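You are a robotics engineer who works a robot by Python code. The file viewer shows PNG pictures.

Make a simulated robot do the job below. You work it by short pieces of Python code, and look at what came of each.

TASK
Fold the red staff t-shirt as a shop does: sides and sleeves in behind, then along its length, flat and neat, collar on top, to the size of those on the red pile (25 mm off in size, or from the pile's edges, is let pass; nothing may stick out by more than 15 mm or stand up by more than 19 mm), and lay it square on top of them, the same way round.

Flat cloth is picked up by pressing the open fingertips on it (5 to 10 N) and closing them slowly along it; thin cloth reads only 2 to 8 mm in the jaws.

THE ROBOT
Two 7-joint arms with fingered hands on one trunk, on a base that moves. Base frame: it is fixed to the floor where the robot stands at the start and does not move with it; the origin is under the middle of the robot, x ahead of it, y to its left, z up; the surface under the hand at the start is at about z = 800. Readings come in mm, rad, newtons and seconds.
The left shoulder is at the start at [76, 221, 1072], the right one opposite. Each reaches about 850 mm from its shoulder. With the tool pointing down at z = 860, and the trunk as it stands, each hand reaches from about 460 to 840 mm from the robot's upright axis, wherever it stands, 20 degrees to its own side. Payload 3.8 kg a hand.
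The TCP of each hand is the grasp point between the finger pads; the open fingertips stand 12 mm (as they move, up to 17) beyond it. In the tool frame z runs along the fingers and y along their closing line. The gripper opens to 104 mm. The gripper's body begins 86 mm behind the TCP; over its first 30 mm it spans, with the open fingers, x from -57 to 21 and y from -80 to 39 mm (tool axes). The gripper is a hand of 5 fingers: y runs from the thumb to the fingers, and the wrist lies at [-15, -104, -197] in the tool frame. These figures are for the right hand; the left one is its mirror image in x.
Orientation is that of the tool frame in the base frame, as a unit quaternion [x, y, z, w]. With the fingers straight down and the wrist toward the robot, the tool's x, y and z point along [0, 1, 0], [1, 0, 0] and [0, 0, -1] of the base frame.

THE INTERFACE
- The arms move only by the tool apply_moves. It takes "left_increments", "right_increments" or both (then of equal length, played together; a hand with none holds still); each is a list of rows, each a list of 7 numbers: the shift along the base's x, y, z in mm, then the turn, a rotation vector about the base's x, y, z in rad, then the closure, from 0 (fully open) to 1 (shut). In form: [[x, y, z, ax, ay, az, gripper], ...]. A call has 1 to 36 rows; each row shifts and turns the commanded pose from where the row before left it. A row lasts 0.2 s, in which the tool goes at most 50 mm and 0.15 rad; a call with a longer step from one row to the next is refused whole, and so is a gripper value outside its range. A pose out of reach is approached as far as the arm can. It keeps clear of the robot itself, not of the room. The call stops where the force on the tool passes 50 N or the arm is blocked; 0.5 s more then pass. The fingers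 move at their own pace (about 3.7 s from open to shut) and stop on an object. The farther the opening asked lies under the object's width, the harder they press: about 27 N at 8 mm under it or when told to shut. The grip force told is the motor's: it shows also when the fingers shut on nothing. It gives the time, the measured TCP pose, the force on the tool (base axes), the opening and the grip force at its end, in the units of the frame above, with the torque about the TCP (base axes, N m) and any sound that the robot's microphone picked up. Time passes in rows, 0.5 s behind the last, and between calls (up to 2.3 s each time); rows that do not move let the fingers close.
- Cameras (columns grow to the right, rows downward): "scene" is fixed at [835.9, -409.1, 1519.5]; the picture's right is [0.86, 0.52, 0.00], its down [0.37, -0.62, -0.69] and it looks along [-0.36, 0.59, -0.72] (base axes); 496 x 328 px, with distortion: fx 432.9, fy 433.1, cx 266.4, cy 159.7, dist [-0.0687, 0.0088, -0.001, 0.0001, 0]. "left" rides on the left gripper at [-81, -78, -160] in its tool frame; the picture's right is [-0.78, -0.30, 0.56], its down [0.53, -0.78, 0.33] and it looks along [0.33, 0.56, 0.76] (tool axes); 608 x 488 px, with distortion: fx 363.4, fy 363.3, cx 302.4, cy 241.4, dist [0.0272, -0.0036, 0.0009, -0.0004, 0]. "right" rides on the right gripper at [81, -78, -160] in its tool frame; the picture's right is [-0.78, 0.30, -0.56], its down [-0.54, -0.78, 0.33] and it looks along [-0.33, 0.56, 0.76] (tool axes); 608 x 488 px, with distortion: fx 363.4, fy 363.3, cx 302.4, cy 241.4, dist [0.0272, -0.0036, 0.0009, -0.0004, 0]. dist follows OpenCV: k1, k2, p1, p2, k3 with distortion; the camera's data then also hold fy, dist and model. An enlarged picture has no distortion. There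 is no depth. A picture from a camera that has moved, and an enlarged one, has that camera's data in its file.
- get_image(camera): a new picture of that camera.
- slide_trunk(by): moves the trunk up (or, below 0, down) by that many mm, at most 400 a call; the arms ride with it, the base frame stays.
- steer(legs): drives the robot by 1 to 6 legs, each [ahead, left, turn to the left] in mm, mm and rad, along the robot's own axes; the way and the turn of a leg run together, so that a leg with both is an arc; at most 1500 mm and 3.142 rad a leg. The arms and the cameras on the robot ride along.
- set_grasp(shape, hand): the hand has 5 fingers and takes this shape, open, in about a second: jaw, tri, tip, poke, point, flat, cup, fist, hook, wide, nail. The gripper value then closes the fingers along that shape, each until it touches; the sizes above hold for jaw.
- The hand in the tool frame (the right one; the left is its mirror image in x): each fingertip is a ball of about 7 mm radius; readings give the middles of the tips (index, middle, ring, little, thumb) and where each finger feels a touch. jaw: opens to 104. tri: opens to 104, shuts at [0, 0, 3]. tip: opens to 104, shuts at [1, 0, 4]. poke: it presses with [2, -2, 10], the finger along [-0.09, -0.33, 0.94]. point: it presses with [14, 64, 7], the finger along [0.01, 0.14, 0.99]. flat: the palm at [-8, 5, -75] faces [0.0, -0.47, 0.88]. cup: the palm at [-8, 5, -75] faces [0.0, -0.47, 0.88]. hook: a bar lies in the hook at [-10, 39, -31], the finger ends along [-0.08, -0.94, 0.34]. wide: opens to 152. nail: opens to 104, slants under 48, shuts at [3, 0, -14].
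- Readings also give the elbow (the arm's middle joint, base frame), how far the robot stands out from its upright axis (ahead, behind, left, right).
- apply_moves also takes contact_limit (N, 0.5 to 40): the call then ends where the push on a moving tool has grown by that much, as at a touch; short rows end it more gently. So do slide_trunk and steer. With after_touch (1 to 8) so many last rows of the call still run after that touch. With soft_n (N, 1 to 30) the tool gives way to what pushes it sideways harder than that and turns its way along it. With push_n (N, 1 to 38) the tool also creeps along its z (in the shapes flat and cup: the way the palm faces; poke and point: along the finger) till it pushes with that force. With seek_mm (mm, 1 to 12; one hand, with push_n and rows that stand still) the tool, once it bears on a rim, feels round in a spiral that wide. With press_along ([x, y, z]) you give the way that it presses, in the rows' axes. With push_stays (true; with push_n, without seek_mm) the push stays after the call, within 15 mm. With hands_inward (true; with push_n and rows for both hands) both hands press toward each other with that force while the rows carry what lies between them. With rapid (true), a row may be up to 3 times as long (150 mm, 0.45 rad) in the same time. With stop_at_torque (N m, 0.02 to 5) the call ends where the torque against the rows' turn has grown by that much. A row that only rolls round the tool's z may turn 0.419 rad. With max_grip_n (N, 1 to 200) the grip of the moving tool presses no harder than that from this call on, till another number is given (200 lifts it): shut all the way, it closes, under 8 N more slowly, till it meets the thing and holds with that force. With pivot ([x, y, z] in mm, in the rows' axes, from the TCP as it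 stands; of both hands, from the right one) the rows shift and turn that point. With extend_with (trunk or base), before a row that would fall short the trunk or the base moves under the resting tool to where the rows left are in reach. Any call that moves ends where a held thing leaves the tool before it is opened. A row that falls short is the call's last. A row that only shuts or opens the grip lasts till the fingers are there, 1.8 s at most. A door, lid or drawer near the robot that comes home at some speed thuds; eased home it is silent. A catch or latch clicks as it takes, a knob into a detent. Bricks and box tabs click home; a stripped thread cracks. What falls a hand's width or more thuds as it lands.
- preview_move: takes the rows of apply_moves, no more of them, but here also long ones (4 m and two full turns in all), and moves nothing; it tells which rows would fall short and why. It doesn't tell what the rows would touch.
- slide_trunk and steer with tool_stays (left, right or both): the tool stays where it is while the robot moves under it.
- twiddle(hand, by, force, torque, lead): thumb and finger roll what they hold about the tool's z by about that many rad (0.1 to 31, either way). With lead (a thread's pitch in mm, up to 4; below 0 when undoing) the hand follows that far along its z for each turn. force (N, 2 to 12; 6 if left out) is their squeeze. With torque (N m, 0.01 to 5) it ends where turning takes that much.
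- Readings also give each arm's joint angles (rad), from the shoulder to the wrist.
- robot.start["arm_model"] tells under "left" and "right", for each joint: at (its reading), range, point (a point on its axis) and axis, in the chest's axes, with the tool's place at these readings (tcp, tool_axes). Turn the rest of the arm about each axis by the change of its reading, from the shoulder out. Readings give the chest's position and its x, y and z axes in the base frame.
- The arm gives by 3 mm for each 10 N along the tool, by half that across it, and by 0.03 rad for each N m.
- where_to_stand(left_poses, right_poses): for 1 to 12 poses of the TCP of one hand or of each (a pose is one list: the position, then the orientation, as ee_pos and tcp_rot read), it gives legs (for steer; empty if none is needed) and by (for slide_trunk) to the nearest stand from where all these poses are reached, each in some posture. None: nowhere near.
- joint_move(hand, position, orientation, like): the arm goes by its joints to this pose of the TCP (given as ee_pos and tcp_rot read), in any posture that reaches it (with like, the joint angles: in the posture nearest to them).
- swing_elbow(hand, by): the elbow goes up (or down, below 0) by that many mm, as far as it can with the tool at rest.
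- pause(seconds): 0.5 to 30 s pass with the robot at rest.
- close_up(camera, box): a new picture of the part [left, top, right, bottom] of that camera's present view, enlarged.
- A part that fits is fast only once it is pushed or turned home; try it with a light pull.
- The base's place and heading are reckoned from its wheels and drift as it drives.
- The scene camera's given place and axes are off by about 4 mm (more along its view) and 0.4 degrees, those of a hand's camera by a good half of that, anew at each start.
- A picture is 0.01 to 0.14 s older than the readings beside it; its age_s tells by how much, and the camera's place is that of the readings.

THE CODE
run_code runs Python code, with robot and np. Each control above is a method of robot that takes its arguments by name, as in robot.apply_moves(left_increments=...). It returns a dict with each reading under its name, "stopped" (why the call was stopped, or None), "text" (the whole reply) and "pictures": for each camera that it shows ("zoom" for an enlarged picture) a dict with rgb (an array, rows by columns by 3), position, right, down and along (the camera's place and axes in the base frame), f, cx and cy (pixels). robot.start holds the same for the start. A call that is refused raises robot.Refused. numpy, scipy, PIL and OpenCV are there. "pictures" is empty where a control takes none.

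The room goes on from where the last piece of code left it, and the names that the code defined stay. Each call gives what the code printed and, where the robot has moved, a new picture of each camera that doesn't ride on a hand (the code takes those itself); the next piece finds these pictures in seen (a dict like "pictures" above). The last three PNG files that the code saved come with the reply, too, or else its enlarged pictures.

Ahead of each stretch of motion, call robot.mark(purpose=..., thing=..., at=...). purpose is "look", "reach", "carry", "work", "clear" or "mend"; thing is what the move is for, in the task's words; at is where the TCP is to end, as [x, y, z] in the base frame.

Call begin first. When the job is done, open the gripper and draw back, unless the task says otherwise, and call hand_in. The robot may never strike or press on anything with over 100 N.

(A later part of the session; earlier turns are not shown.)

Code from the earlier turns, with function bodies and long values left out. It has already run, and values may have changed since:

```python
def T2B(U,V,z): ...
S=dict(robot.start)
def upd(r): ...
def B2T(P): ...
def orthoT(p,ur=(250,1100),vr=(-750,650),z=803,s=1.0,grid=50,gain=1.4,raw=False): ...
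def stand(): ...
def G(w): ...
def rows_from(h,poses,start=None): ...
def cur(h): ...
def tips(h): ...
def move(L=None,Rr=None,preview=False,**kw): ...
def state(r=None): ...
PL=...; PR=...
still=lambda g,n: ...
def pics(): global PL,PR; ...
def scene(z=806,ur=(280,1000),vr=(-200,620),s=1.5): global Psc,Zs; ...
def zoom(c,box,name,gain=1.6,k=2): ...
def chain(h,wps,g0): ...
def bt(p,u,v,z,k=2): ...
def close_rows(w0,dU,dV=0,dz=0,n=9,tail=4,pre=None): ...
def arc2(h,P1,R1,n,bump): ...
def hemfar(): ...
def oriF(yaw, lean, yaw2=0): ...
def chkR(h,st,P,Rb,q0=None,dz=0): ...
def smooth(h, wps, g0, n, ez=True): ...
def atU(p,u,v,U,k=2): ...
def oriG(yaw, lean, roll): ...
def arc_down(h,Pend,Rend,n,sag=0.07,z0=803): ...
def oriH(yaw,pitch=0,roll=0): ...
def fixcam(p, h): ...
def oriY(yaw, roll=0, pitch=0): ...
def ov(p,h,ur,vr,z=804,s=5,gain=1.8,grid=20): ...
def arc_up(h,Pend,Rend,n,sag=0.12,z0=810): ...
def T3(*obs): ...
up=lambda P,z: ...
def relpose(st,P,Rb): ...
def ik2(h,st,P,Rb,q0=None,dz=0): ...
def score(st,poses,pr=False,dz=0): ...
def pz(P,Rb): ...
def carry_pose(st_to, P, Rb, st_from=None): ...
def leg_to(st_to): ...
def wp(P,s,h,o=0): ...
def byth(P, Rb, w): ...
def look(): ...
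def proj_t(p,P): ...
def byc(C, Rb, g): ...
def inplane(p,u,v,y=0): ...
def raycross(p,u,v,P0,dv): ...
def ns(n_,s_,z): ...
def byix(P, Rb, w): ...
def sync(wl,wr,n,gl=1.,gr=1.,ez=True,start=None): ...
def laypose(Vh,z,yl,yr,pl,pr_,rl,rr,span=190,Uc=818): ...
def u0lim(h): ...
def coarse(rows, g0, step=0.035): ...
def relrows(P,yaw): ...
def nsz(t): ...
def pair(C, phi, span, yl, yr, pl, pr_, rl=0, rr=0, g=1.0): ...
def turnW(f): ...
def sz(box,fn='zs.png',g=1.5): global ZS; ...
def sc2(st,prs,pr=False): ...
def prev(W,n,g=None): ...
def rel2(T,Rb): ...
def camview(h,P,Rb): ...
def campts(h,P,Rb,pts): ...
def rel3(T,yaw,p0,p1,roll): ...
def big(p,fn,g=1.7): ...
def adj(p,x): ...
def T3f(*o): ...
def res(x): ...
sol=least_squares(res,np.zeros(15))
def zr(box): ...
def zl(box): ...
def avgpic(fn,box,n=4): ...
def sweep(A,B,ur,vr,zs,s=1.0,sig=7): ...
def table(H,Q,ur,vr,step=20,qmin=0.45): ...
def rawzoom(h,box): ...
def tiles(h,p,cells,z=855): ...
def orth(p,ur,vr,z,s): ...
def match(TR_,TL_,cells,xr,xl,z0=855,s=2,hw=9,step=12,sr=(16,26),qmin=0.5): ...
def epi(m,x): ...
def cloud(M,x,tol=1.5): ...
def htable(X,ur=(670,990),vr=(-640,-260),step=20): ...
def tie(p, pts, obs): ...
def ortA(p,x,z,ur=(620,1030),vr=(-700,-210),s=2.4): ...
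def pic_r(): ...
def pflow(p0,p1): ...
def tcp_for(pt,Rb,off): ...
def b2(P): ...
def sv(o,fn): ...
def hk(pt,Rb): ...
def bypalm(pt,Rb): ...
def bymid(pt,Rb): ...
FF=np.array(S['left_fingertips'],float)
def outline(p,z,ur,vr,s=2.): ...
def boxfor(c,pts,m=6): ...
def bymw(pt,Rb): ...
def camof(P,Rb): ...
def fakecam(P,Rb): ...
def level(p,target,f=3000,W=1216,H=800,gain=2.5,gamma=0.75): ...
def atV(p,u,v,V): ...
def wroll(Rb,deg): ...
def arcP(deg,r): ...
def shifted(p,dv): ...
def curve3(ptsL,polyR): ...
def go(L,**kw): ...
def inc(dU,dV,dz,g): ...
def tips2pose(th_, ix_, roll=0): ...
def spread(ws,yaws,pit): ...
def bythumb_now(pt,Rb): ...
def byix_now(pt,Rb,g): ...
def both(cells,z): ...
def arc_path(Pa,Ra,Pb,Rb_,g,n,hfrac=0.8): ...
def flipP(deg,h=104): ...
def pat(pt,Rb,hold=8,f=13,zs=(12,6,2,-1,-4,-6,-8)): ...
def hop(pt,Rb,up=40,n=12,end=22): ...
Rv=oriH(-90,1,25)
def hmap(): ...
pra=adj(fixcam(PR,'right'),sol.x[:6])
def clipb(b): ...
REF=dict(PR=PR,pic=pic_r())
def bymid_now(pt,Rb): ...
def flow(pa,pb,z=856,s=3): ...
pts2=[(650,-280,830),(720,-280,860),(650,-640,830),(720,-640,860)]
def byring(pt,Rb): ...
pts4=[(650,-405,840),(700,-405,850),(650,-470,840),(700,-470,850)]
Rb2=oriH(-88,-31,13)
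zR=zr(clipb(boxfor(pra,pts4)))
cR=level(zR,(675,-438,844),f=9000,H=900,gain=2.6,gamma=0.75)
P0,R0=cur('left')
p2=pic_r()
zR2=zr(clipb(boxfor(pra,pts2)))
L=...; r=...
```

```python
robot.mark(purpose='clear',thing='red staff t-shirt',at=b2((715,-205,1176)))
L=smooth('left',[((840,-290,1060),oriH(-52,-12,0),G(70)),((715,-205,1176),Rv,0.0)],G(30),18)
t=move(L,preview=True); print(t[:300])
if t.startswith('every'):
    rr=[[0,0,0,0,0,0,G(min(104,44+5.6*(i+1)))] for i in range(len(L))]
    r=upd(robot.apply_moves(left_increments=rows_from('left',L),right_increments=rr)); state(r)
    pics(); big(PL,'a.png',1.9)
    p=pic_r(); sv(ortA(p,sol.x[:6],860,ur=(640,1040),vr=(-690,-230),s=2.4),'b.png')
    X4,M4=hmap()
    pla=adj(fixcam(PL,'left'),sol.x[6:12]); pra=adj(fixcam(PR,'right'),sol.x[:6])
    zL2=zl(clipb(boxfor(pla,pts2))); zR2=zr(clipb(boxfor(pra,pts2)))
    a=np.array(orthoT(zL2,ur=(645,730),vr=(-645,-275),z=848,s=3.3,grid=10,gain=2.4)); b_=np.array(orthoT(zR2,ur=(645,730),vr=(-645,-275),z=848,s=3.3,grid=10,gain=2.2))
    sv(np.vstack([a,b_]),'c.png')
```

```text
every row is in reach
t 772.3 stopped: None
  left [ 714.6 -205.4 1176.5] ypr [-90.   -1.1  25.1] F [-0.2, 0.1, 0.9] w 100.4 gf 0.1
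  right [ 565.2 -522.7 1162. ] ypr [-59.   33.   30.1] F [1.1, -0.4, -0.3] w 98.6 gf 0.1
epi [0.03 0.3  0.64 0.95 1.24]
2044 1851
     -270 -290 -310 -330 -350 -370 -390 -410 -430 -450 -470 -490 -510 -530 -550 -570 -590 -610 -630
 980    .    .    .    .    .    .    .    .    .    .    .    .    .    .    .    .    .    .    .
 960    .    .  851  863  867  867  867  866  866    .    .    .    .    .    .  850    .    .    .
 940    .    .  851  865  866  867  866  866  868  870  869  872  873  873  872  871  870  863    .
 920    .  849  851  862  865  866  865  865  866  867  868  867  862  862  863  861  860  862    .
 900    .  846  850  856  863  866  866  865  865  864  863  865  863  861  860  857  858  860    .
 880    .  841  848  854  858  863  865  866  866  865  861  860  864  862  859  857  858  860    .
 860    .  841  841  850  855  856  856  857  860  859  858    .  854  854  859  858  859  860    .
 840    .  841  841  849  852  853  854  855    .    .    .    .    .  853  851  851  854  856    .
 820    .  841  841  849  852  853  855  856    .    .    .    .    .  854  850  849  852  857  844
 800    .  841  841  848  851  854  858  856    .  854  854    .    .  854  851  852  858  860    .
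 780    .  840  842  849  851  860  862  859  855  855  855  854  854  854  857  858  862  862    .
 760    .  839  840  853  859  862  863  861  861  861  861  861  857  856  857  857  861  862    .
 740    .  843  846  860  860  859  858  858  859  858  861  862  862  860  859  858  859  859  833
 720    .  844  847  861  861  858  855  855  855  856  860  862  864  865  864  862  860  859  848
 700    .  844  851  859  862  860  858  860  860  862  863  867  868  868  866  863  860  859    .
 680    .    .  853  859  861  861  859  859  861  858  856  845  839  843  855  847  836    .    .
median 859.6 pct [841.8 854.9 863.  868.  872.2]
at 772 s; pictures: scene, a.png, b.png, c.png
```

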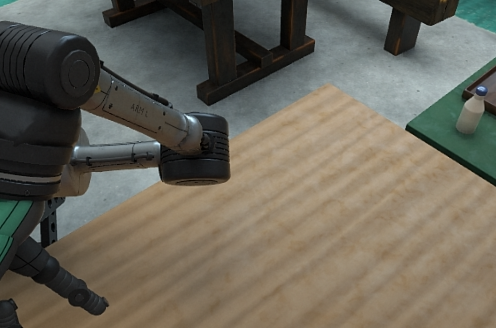

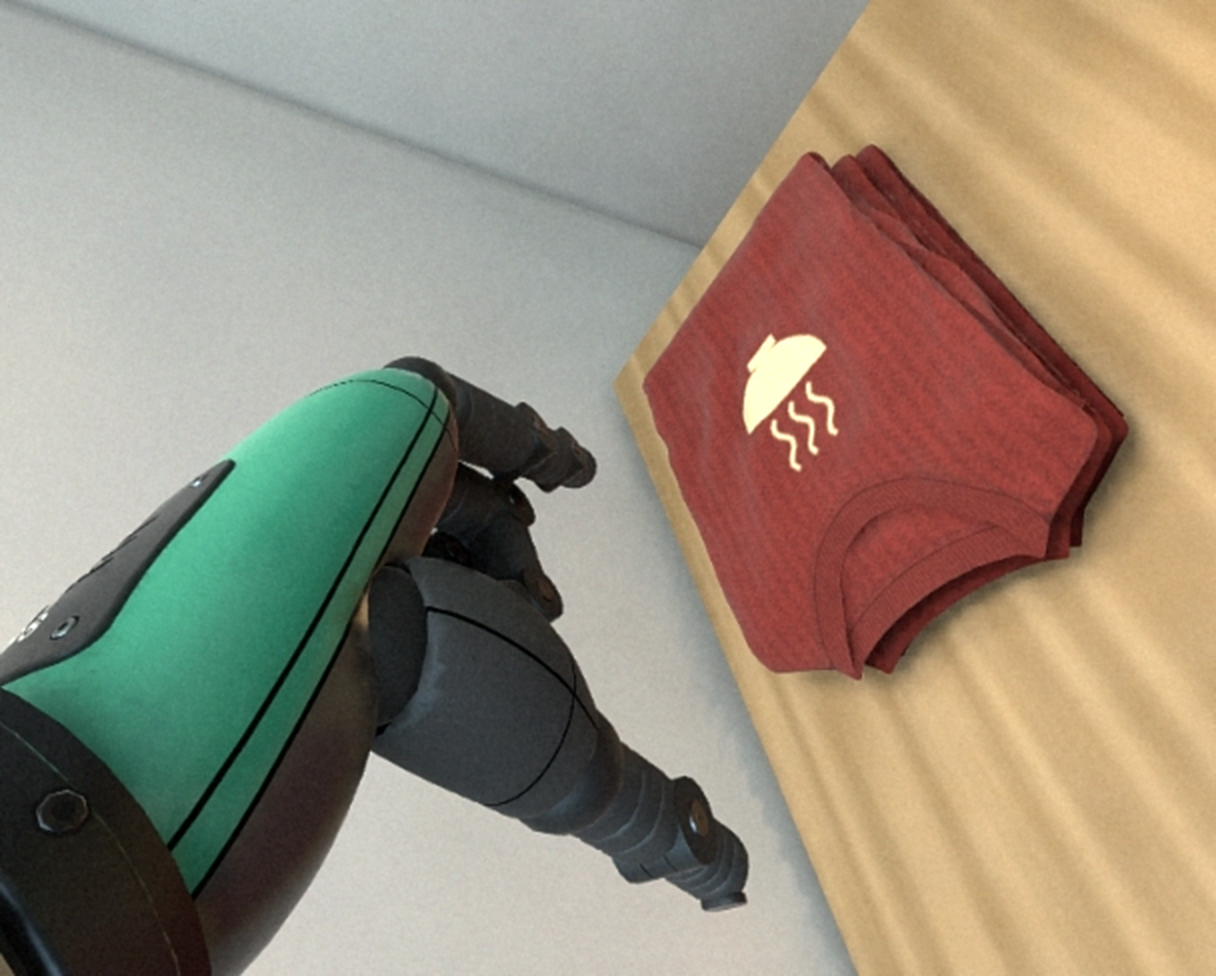

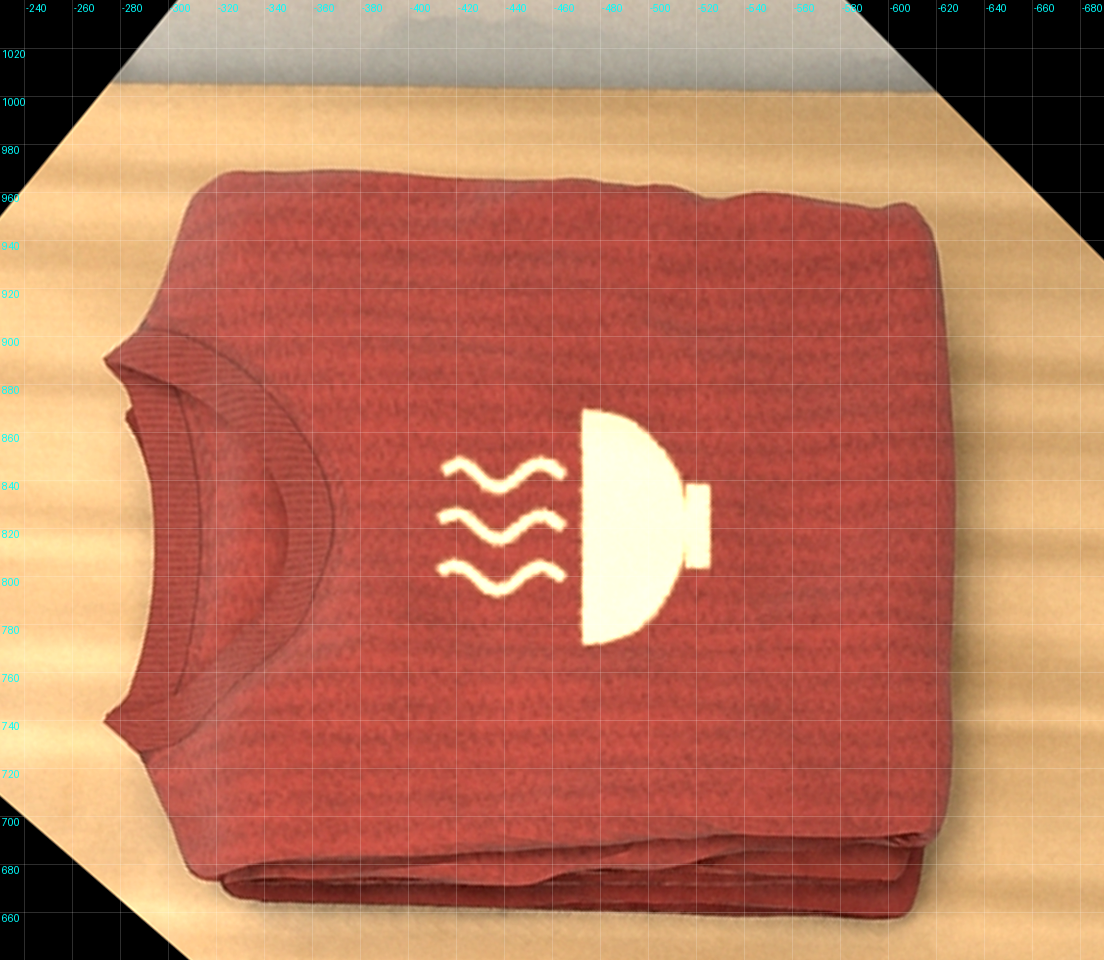

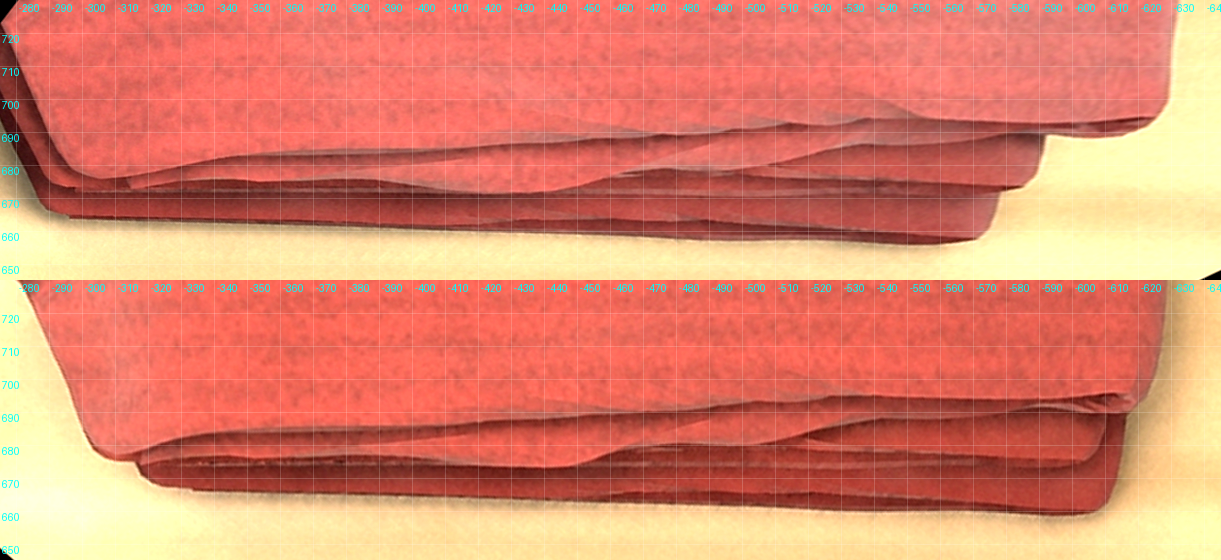

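```python
cells2=[(895,965,v,v+60) for v in (-625,-565,-505,-445)]
TR_=tiles('right',fixcam(PR,'right'),cells2,866); TL_=tiles('left',adj(fixcam(PL,'left'),sol.x[6:12]),cells2,866)
M5=match(TR_,TL_,cells2,sol.x[:6],sol.x[6:12],hw=5,step=3,qmin=0.6,z0=867,sr=(8,14),s=3)
X5=cloud(M5,sol.x,tol=1.0); print(len(M5),len(X5))
print('    ',' '.join(f'{v:4d}' for v in range(-400,-630,-15)))
for u in range(960,895,-5):
    print(f'{u:4d}',' '.join((f'{np.median(X5[m,2]):4.0f}' if m.sum()>=2 else '   .') for m in [(abs(X5[:,0]-u)<=2.6)&(abs(X5[:,1]-v)<=7.5) for v in range(-400,-630,-15)]))
zL=zl(clipb(boxfor(pla,[(880,-300,850),(975,-300,850),(880,-630,850),(975,-630,880)]))); c=level(zL,(930,-480,865),f=3400,H=800,gain=2.4); sv(c['rgb'],'c.png')
for yaw in (-84,-87,-90):
    Rt=oriH(yaw,27,0); Pt=bymid((942,-600,854),Rt)
    L=smooth('left',[((850,-400,1020),oriH(yaw,18,8),0.0),(Pt+[0,0,40],Rt,0.0)],0.0,18)+[(Pt+[0,0,-10],Rt,0.0)]
    print(yaw,move(L,preview=True)[:140])
```

```text
1235 1190
     -400 -415 -430 -445 -460 -475 -490 -505 -520 -535 -550 -565 -580 -595 -610 -625
 960    .    .    .    .    .    .    .    .    .    .    .    .    .    .    .    .
 955  866  865  866    .    .    .    .    .    .    .    .    .    .    .    .    .
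 950  866  865  866  870  873  873    .    .    .    .    .    .    .    .    .    .
 945  866  866  868  871  872  873  873  874  873  873  873    .    .    .    .    .
 940  866  866  868  871  871  871  872  873  873  873  872  872  872  871  862    .
 935  866  866  868  869  869  869  869  871  872  870  869  871  870  869    .    .
 930  865  866  867  868  868  868  868  870  870  867  868  869  865  868  866    .
 925  865  865  867  867  868  868  867  867  867  864  864  864  863  863  864    .
 920  865  865  866  867  868  868  866  864  863  863  863  861  861  862  863    .
 915  865  865  865  867  868  868  866  863  861  861  861  860  860  860  862    .
 910  865  865  865  865  867  867  866  862  861  861  860  859  858  859  861    .
 905  865  865  864  865  866  866  866  862  861  860  860  858  858  859  861    .
 900  866  865  864  864  864  865  865  864    .    .    .    .    .    .    .    .
-84 every row is in reach
-87 left hand would fall short: row 19 (row 19: the arm is stretched; short by 20.0 mm and 0.0 rad; the last pose is in reach with the trunk mov
-90 left hand would fall short: row 18, 19 (row 18: the arm is stretched; short by 13.0 mm and 0.017 rad; the last pose is in reach with the tru
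at 772 s; pictures: scene, c.png
```

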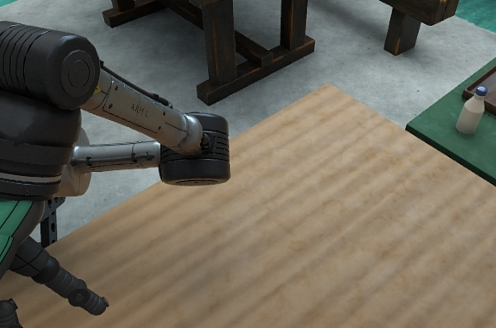

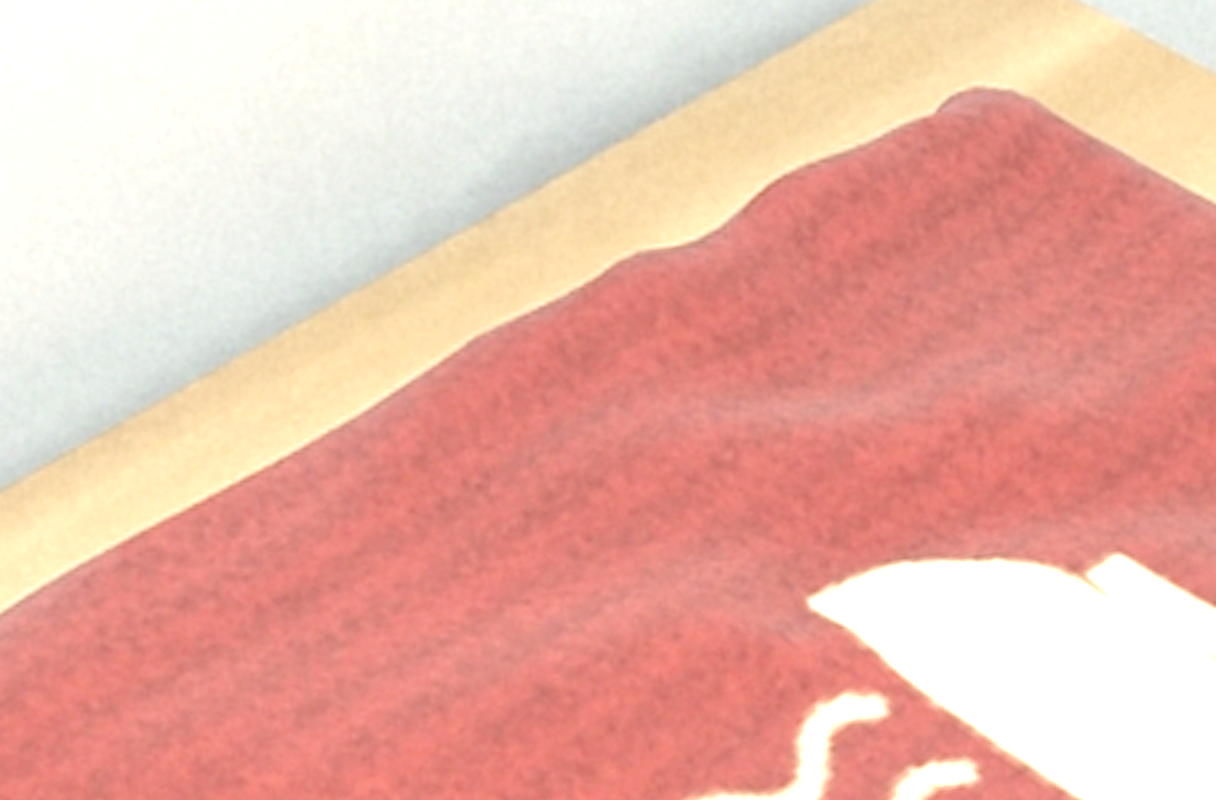

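```python
p=robot.get_image(camera='left')['pictures']['left']
from PIL import Image
Image.fromarray(p['rgb']).resize((1216,976),Image.LANCZOS).save('final_left.png')
p2=robot.get_image(camera='right')['pictures']['right']
Image.fromarray(p2['rgb']).resize((1216,976),Image.LANCZOS).save('final_right.png')
p3=robot.get_image(camera='scene')['pictures']['scene']
Image.fromarray(p3['rgb']).resize((1488,984),Image.LANCZOS).save('final_scene.png')
```

```text
at 772 s; pictures: final_left.png, final_right.png, final_scene.png
```

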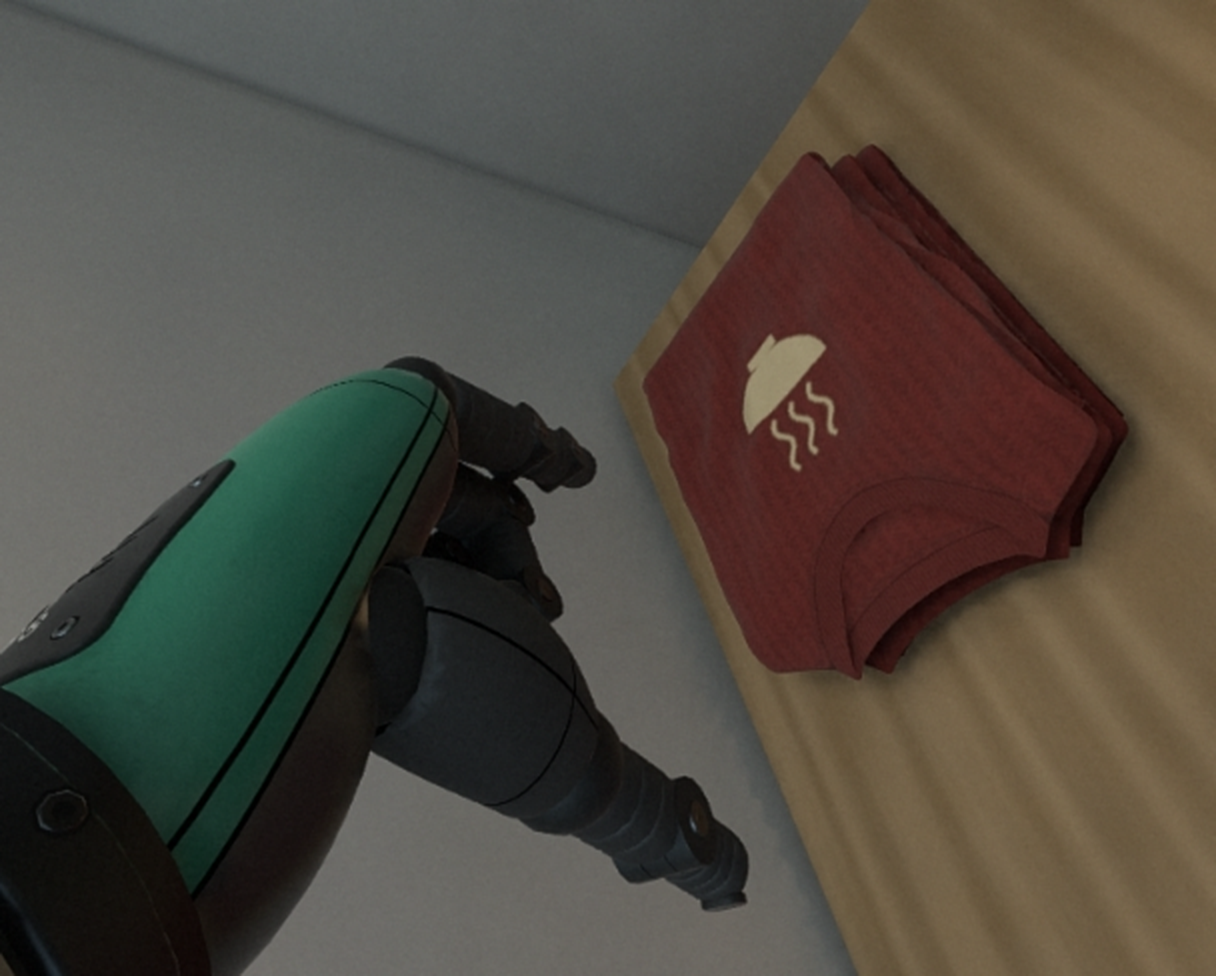

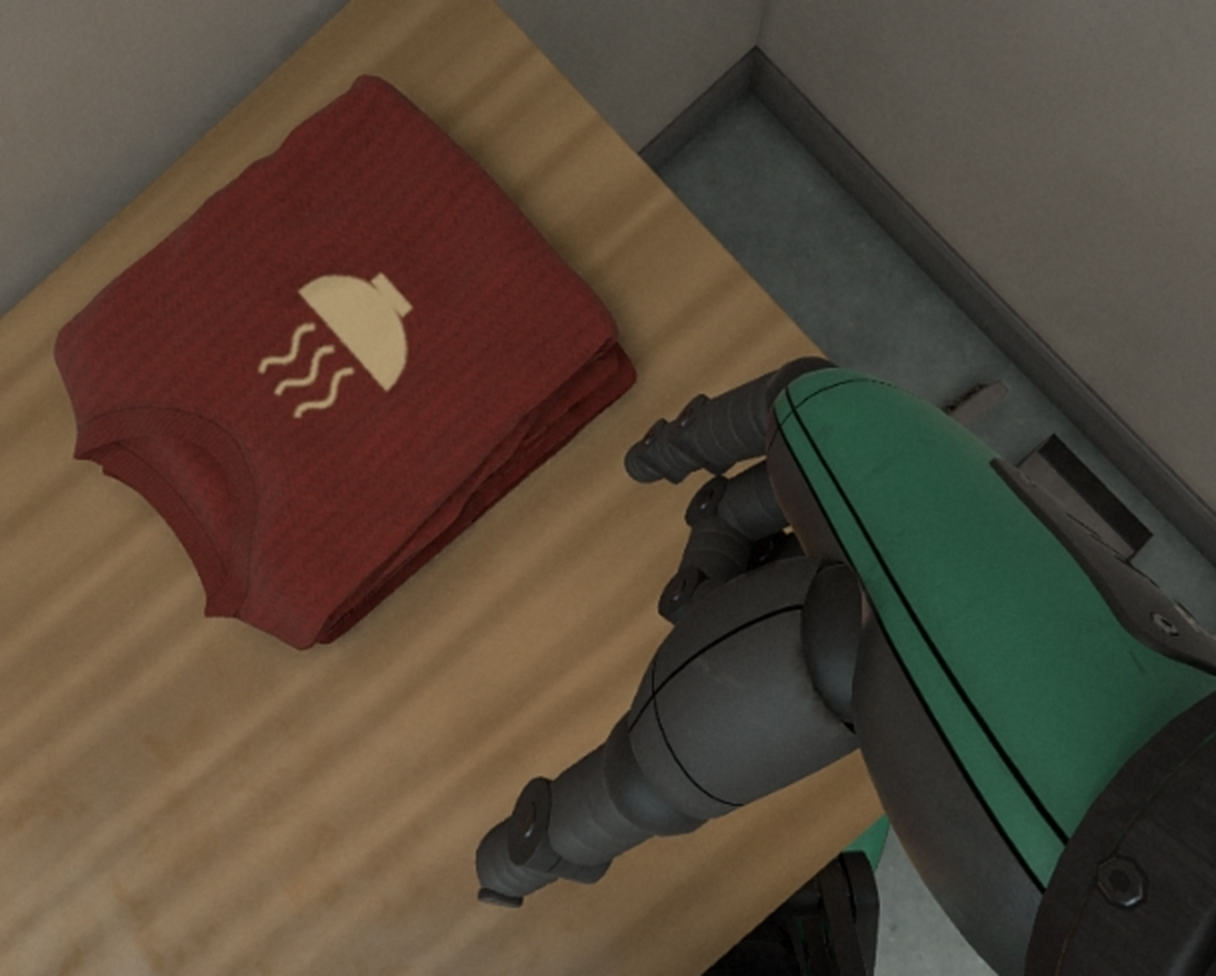

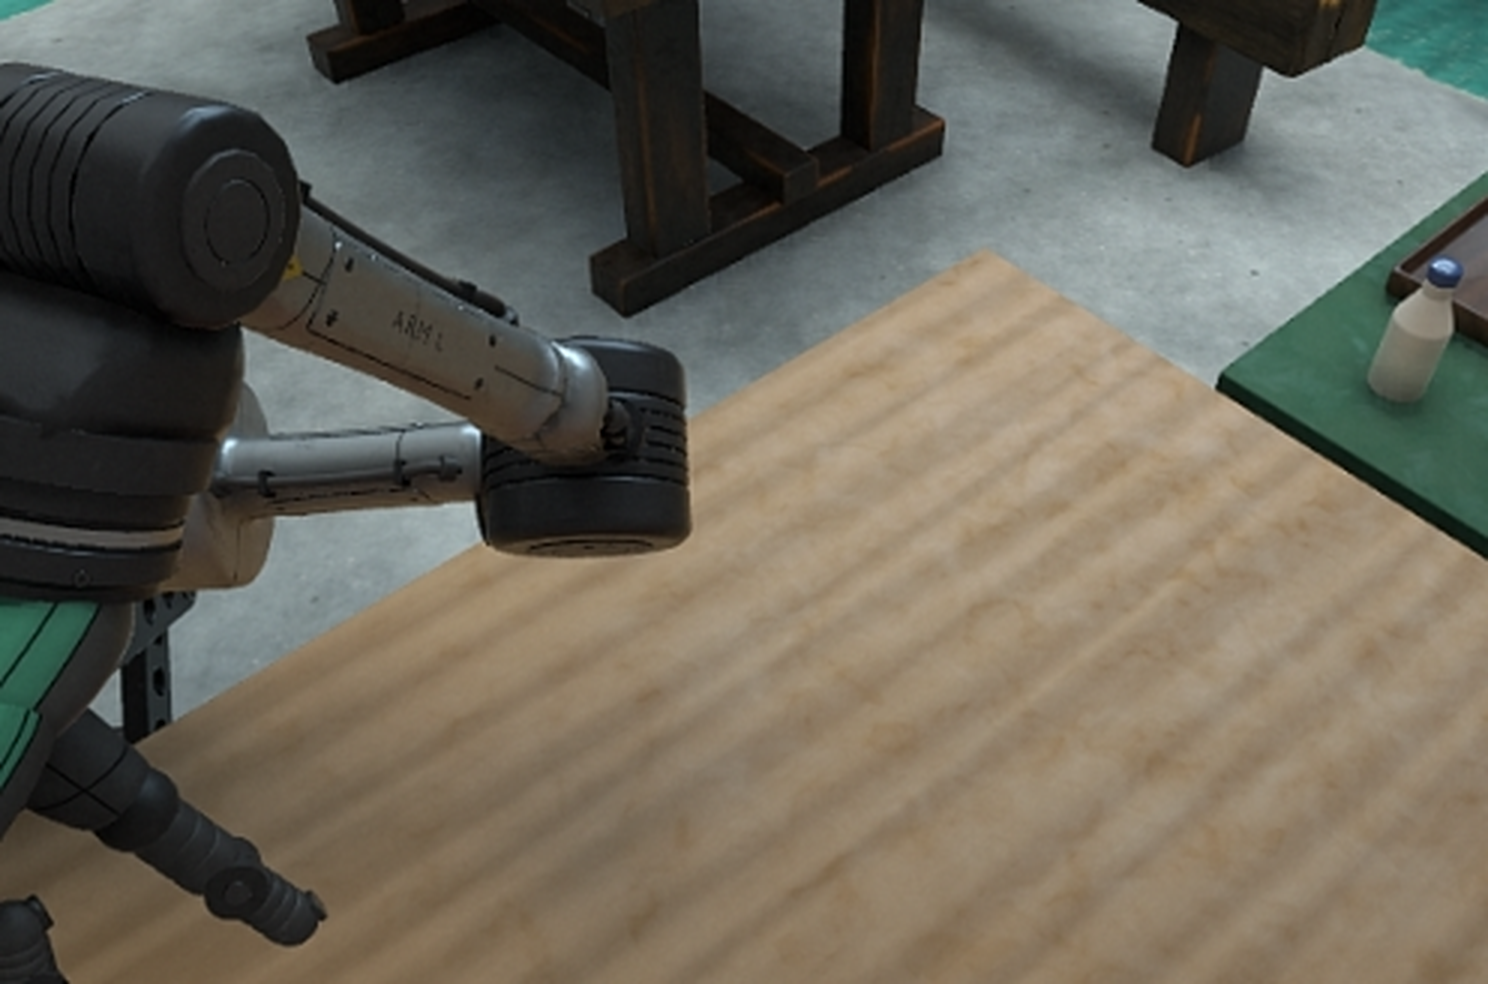

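```python
pics(); X,M=hmap()
print(np.percentile(X[:,2],[1,5,25,50,75,95,99,100]).round(1))
zl=robot.close_up(camera='left',box=[300,60,590,350])['pictures']['zoom']
big(zl,'zl.png',1.7)
zr=robot.close_up(camera='right',box=[15,25,335,335])['pictures']['zoom']
big(zr,'zr.png',1.7)
```

```text
epi [0.04 0.31 0.65 0.97 1.25]
2051 1845
     -270 -290 -310 -330 -350 -370 -390 -410 -430 -450 -470 -490 -510 -530 -550 -570 -590 -610 -630
 980    .    .    .    .    .    .    .    .    .    .    .    .    .    .    .    .    .    .    .
 960    .    .  851  863  866  867  867  866  866    .    .    .    .    .    .    .    .    .    .
 940    .    .  852  865  866  867  866  866  868  870  869  872  873  873  872  871  870  863    .
 920    .  849  851  862  865  866  865  865  866  867  868  867  862  862  863  862  860  863    .
 900    .  846  851  856  863  866  866  865  865  864  863  865  863  861  860  857  858  860    .
 880    .  841  848  854  858  863  865  866  866  865  861  861  862  862  860  857  858  860    .
 860    .  841  841  850  855  856  856  857  860  862  858  876  854  854  859  858  859  860    .
 840    .  841  841  849  852  854  854  855    .    .    .    .    .  853  851  850  854  856    .
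 820    .  841  841  849  852  853  855  856    .    .    .    .    .  854  850  849  852  857  844
 800    .  841  841  848  852  854  858  856    .  854  854    .    .  854  852  852  858  860    .
 780    .  840  842  849  851  860  862  857  855  855  855  854  854  854  857  858  862  862    .
 760    .  839  840  853  859  862  863  862  861  861  861  861  857  856  857  857  861  862    .
 740    .  843  846  860  860  859  859  858  859  859  861  862  862  860  859  858  859  859  834
 720    .  845  845  861  861  858  855  855  855  856  860  862  864  864  864  863  860  859    .
 700    .  845  849  860  862  860  858  860  860  862  863  867  868  868  866  863  860  859    .
 680    .    .  853  859  861  861  859  859  861  859  856  845  843  842  855  845  836    .    .
median 859.6 pct [841.8 854.9 863.2 868.  872.2]
[839.4 841.8 854.9 859.6 863.2 868.  872.2 881.1]
at 772 s; pictures: h.png, zl.png, zr.png
```

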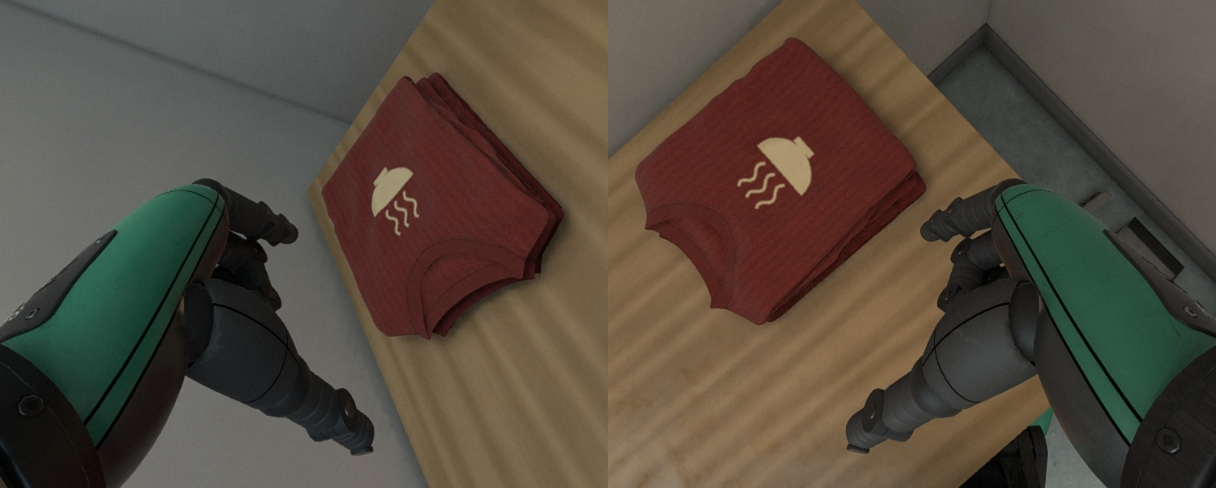

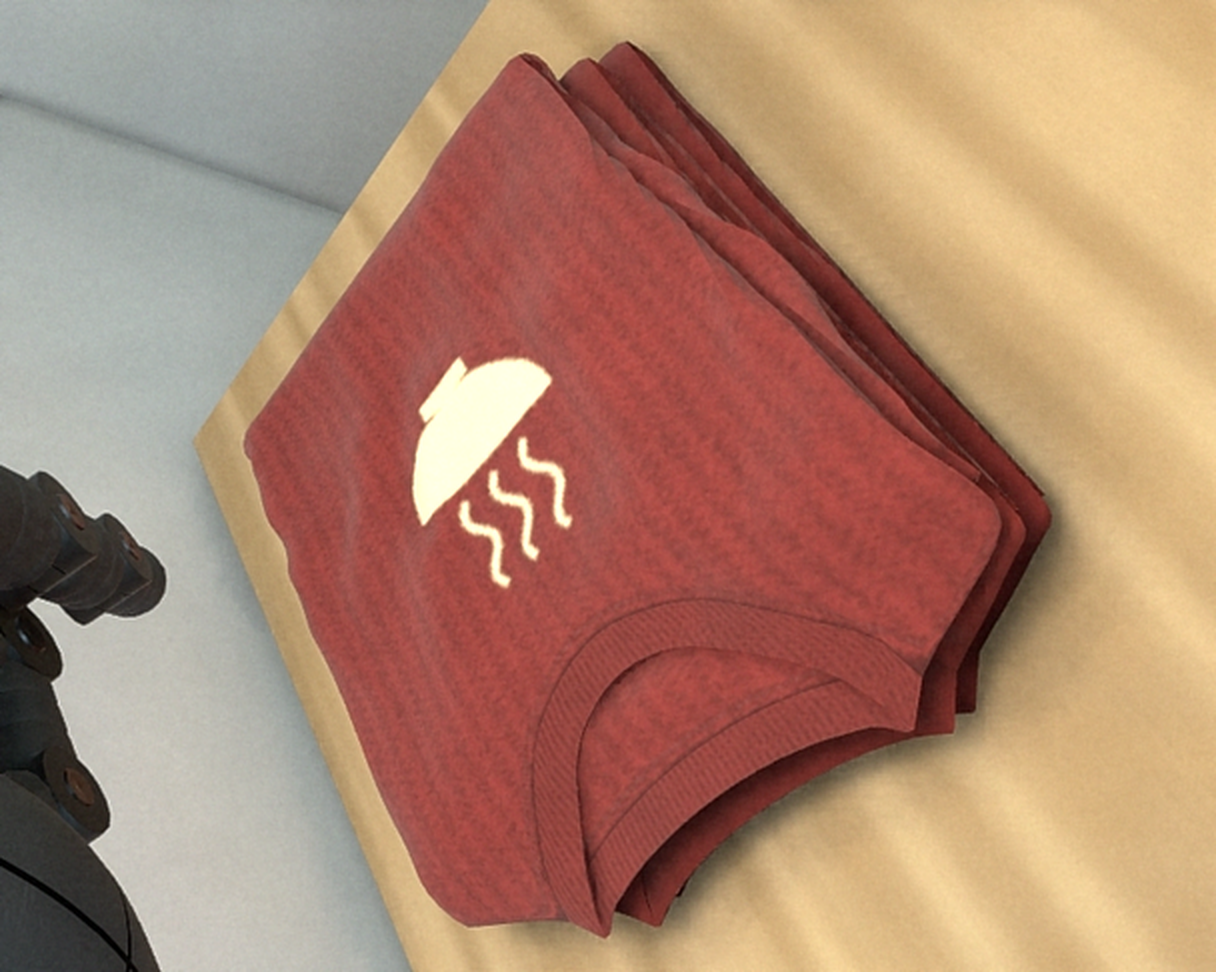

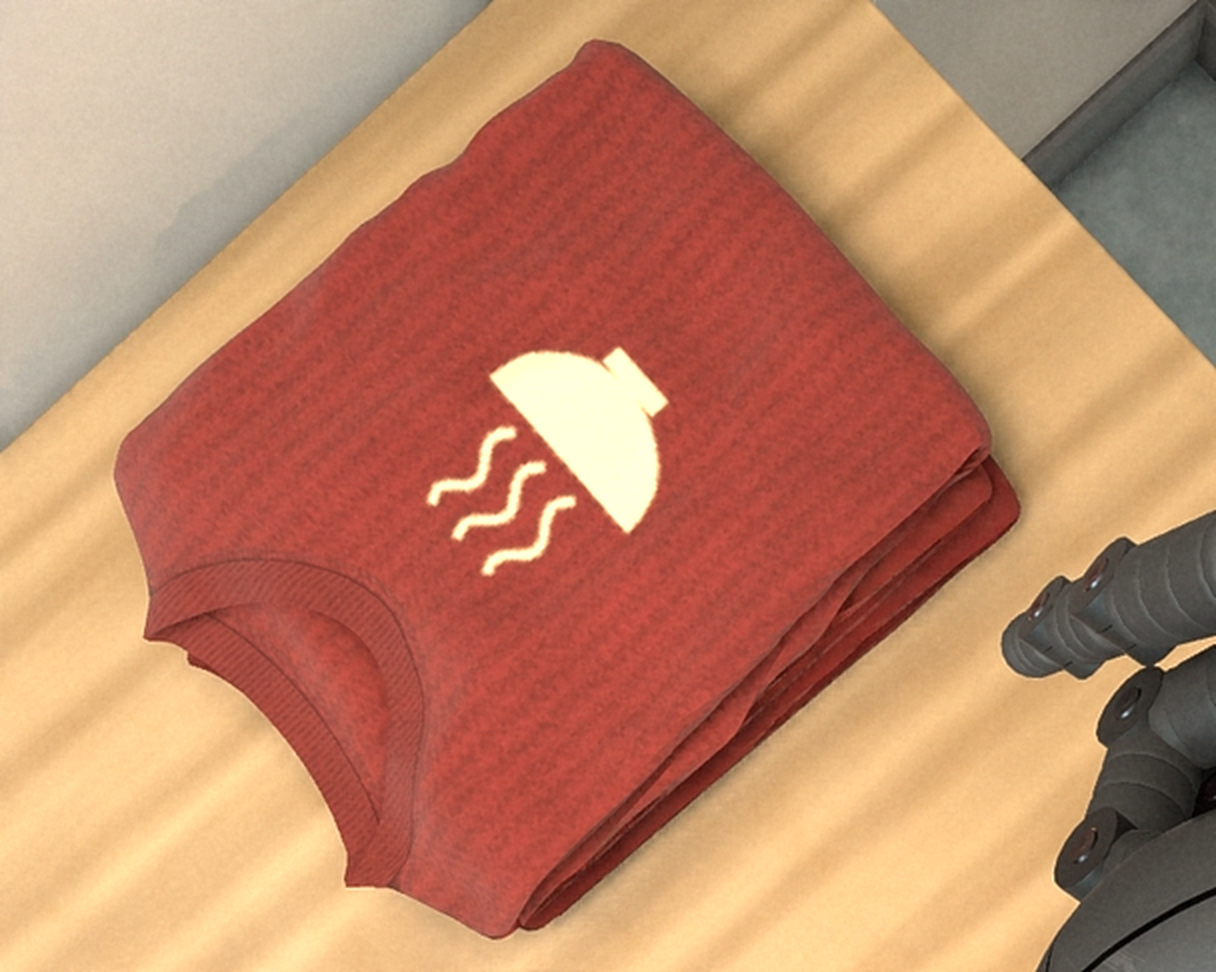

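```python
print(cur('left'))
Rt=oriH(-84,27,0); Pt=bymid((942,-600,854),Rt); print(Pt)
Rm=Rt.as_matrix() if hasattr(Rt,'as_matrix') else np.array(Rt)
print(Rm.round(2))
for nm,q in dict(cam=[-81,-78,-160],wrist=[15,-104,-197],palm=[8,5,-75],c1=[61,113,-12],c2=[-49,113,-12],c3=[61,-52,-129]).items():
    print(nm,(Pt+Rm@np.array(q)).round(0))
```

```text
(array([ 714.62313643, -205.397451  , 1176.5       ]), Rotation.from_matrix(array([[ 0.86658651, -0.29976972,  0.39895606],
                            [-0.26397406, -0.95382495, -0.14330272],
                            [ 0.42349206,  0.01887015, -0.90570326]])))
[ 921.54446454 -515.39646119  790.2860903 ]
[[ 0.98 -0.18 -0.09]
 [-0.2  -0.87 -0.45]
 [ 0.    0.45 -0.89]]
cam [ 870. -360.  897.]
wrist [ 972. -340.  919.]
palm [ 935. -488.  859.]
c1 [ 963. -621.  852.]
c2 [ 855. -599.  852.]
c3 [1002. -425.  882.]
at 772 s; pictures: none, as the robot has not moved
```

```python
for nm,q in dict(cam=[-81,-78,-160],wrist=[15,-104,-197],palm=[8,5,-75],c1=[61,113,-12],c2=[-49,113,-12],c3=[61,-52,-129]).items():
    print(nm,(Pt+B2T(Rt.apply(q))).round(0))
print([ (Pt+B2T(Rt.apply(f))).round(0).tolist() for f in FF])
L=smooth('left',[((850,-400,1020),oriH(-84,18,8),0.0),(Pt+[0,0,40],Rt,0.0)],0.0,18)
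print(move(L,preview=True)[:300])
```

```text
cam [ 826. -383.  897.]
wrist [ 917. -333.  919.]
palm [ 926. -485.  859.]
c1 [ 992. -604.  852.]
c2 [ 883. -615.  852.]
c3 [ 971. -405.  882.]
[[919.0, -591.0, 852.0], [942.0, -600.0, 854.0], [961.0, -589.0, 856.0], [981.0, -561.0, 857.0], [884.0, -549.0, 858.0]]
every row is in reach
at 772 s; pictures: scene
```

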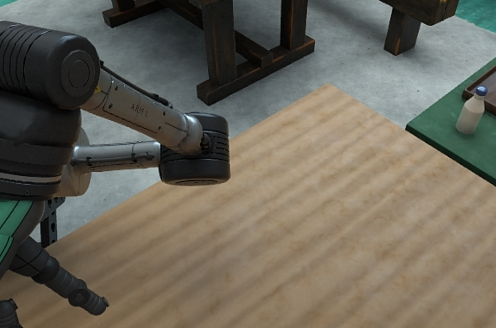

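```python
robot.mark(purpose='reach',thing='red staff t-shirt',at=[float(v) for v in T2B(Pt+[0,0,40])])
r=upd(robot.set_grasp(shape='flat',hand='left'))
L=smooth('left',[((850,-400,1020),oriH(-84,18,8),0.0),(Pt+[0,0,40],Rt,0.0)],0.0,18)
r=go(L)
print(r['stopped'],S['left_force'],tips('left').round(0).tolist())
pics(); big(PR,'r.png')
```

```text
Traceback (most recent call last):
  File "code382", line 1, in <module>
    robot.mark(purpose='reach',thing='red staff t-shirt',at=[float(v) for v in T2B(Pt+[0,0,40])])
                                                                               ~~~^^^^^^^^^^^^^
TypeError: T2B() missing 2 required positional arguments: 'V' and 'z'
at 772 s; pictures: none, as the robot has not moved
```

```python
robot.mark(purpose='reach',thing='red staff t-shirt',at=[float(v) for v in T2B(*(Pt+[0,0,40]))])
r=upd(robot.set_grasp(shape='flat',hand='left'))
L=smooth('left',[((850,-400,1020),oriH(-84,18,8),0.0),(Pt+[0,0,40],Rt,0.0)],0.0,18)
r=go(L)
print(r['stopped'],S['left_force'],tips('left').round(0).tolist())
pics(); big(PR,'r.png')
```

```text
t 777.3 stopped: None
  left [ 922.7 -515.5  830. ] ypr [-84.2 -27.1   0.2] F [-0.8, 0.4, 0.8] w 0.0 gf 0.1
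  right [ 565.1 -522.5 1162.4] ypr [-59.   33.   30.1] F [1.3, -0.4, 0.0] w 98.6 gf 0.0
 tips [[919.0, -589.0, 890.3], [884.3, -547.9, 897.3]] elbow [ 626. -181.  973.] q [1.332, 0.541, -0.707, 0.661, 1.874, -1.004, -1.241]
None [-0.8, 0.4, 0.8] [[919.0, -589.0, 890.0], [942.0, -599.0, 890.0], [963.0, -588.0, 896.0], [981.0, -559.0, 897.0], [884.0, -548.0, 897.0]]
at 777 s; pictures: scene, h.png, r.png
```

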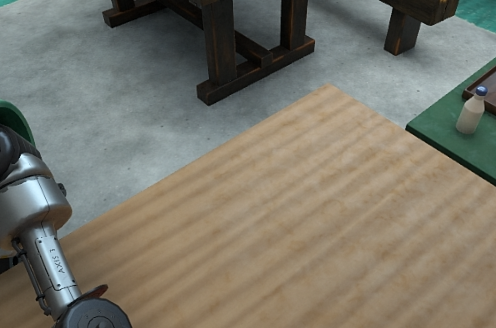

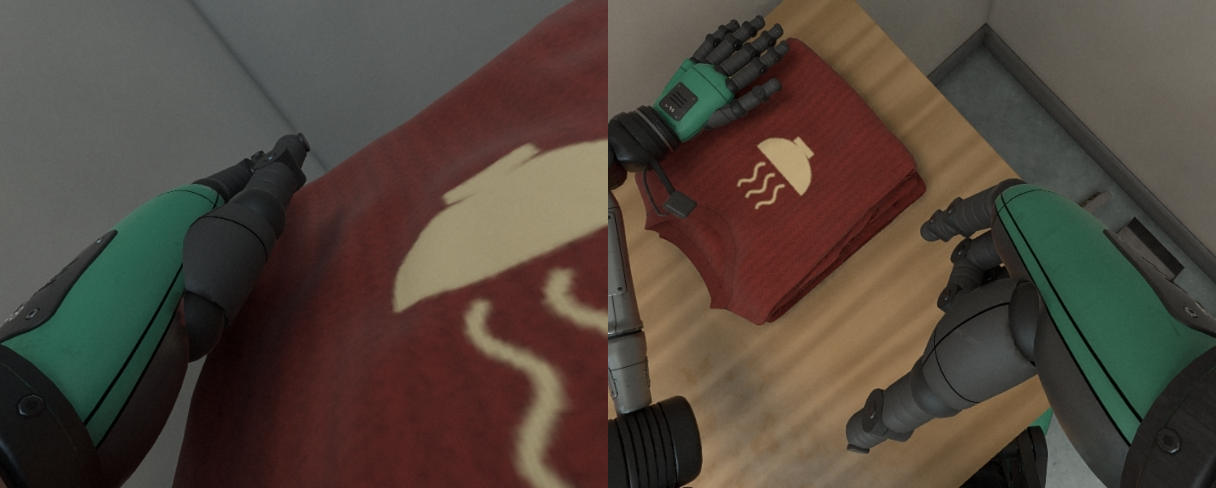

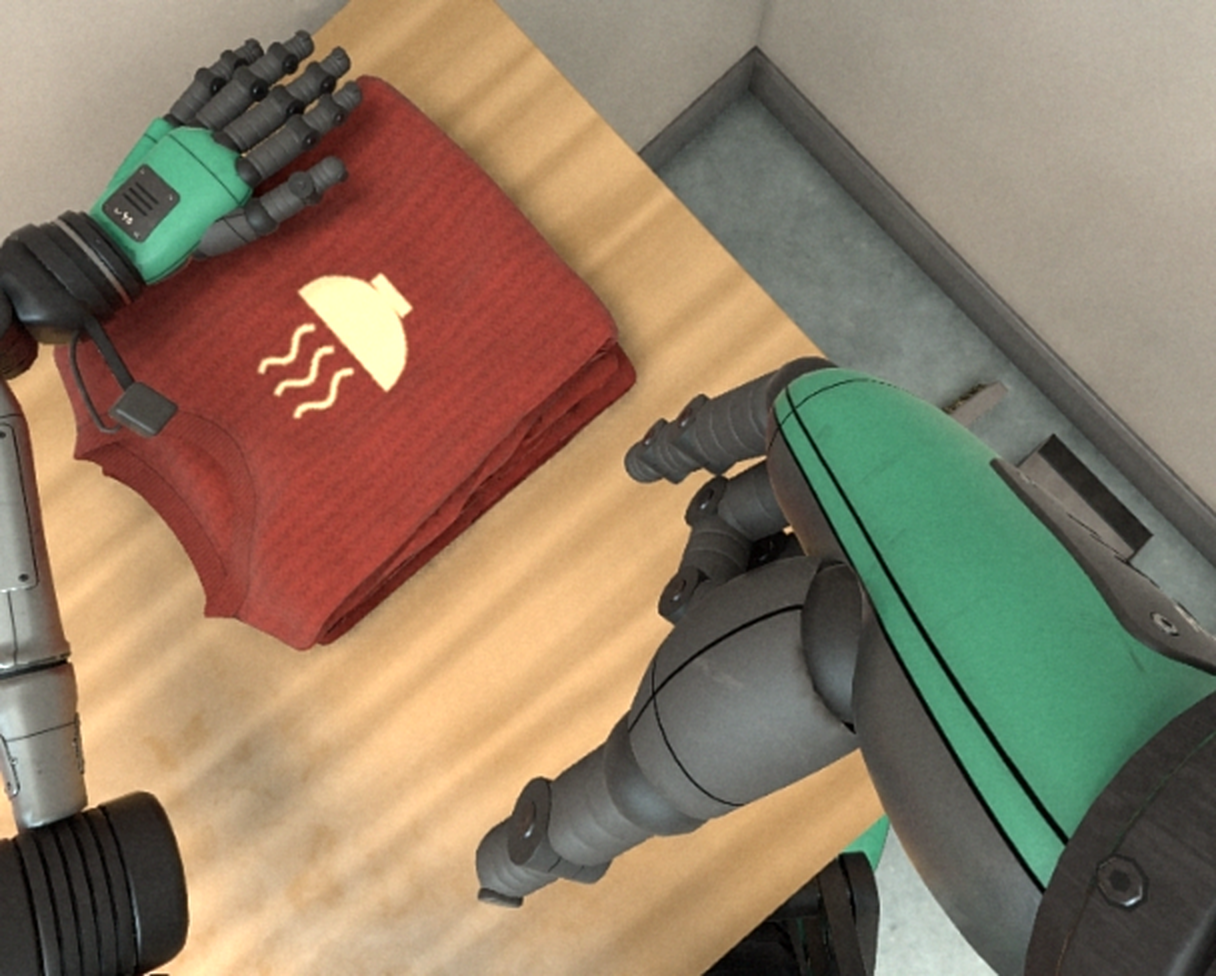

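```python
robot.mark(purpose='work',thing='red staff t-shirt',at=[float(v) for v in T2B(*Pt)])
r=pat((942,-600,854),Rt,zs=(28,18,12,6,2,-1,-4,-6,-8))
print(r['text'][:900])
pics(); big(PR,'r.png')
```

```text
t 780.1 stopped: None
  left [ 920.8 -515.   784.4] ypr [-84.4 -27.1   0.4] F [-1.2, 1.3, 4.4] w 0.0 gf 0.0
  right [ 564.5 -522.2 1162.3] ypr [-59.   33.   30.1] F [1.0, -0.2, -0.1] w 98.6 gf 0.1
 tips [[916.7, -590.0, 846.4], [881.4, -548.2, 852.6]] elbow [ 619. -200.  965.] q [1.311, 0.466, -0.665, 0.506, 1.888, -1.002, -1.393]
pressed [-2.0, 2.4, 13.5] [847.3 846.7 847.  847.3 846.9]
time: 782.3
left_ee_pos: [725.5, -767.7, 780.6]
left_tcp_rot: [0.967, -0.097, -0.02, 0.233]
left_force: [-2.0, 2.4, 13.5]
left_mean force: [-1.56, 2.0, 10.06]
left_wrist_torque: [0.27, -0.11, 0.18]
left_grip_width: 95.9
left_finger_force: 0.2
left_shape: flat
left_fingertips: [[-11.2, 97.1, -25.4], [9.9, 105.8, -20.1], [33.0, 98.1, -24.2], [54.2, 74.1, -36.7], [-41.5, 55.5, -46.4]]
left_joint angles: [1.33, 0.44, -0.658, 0.442, 1.89, -1.011, -1.431]
left_elbow: [529.0, -383.9, 969.0]
right_ee_pos: [381.1, -666.1, 1162.8]
right_tcp_rot: [0.928, 0.036, 0.216, -0.301]
right_force: [1.2, -0.5, -0.3]
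right_mean force: [1.15, -0.38, -0.08]
right_wrist_torque: [0.11, 0.13, 0.1]
right_grip_width: 98.6
right_finger_force: 0.1
right_shape: tip
right_fingertips: [[0.1, 57.9, 1.6], [-8.7, -3.9, -47.1], [-24.6, -7.4, -55.7], [-35.9, -8.7, -61.3], [-0.1, -59.2, 2.0]]
right_joint angles: [2.211, 0.473,
at 782 s; pictures: scene, h.png, r.png
```

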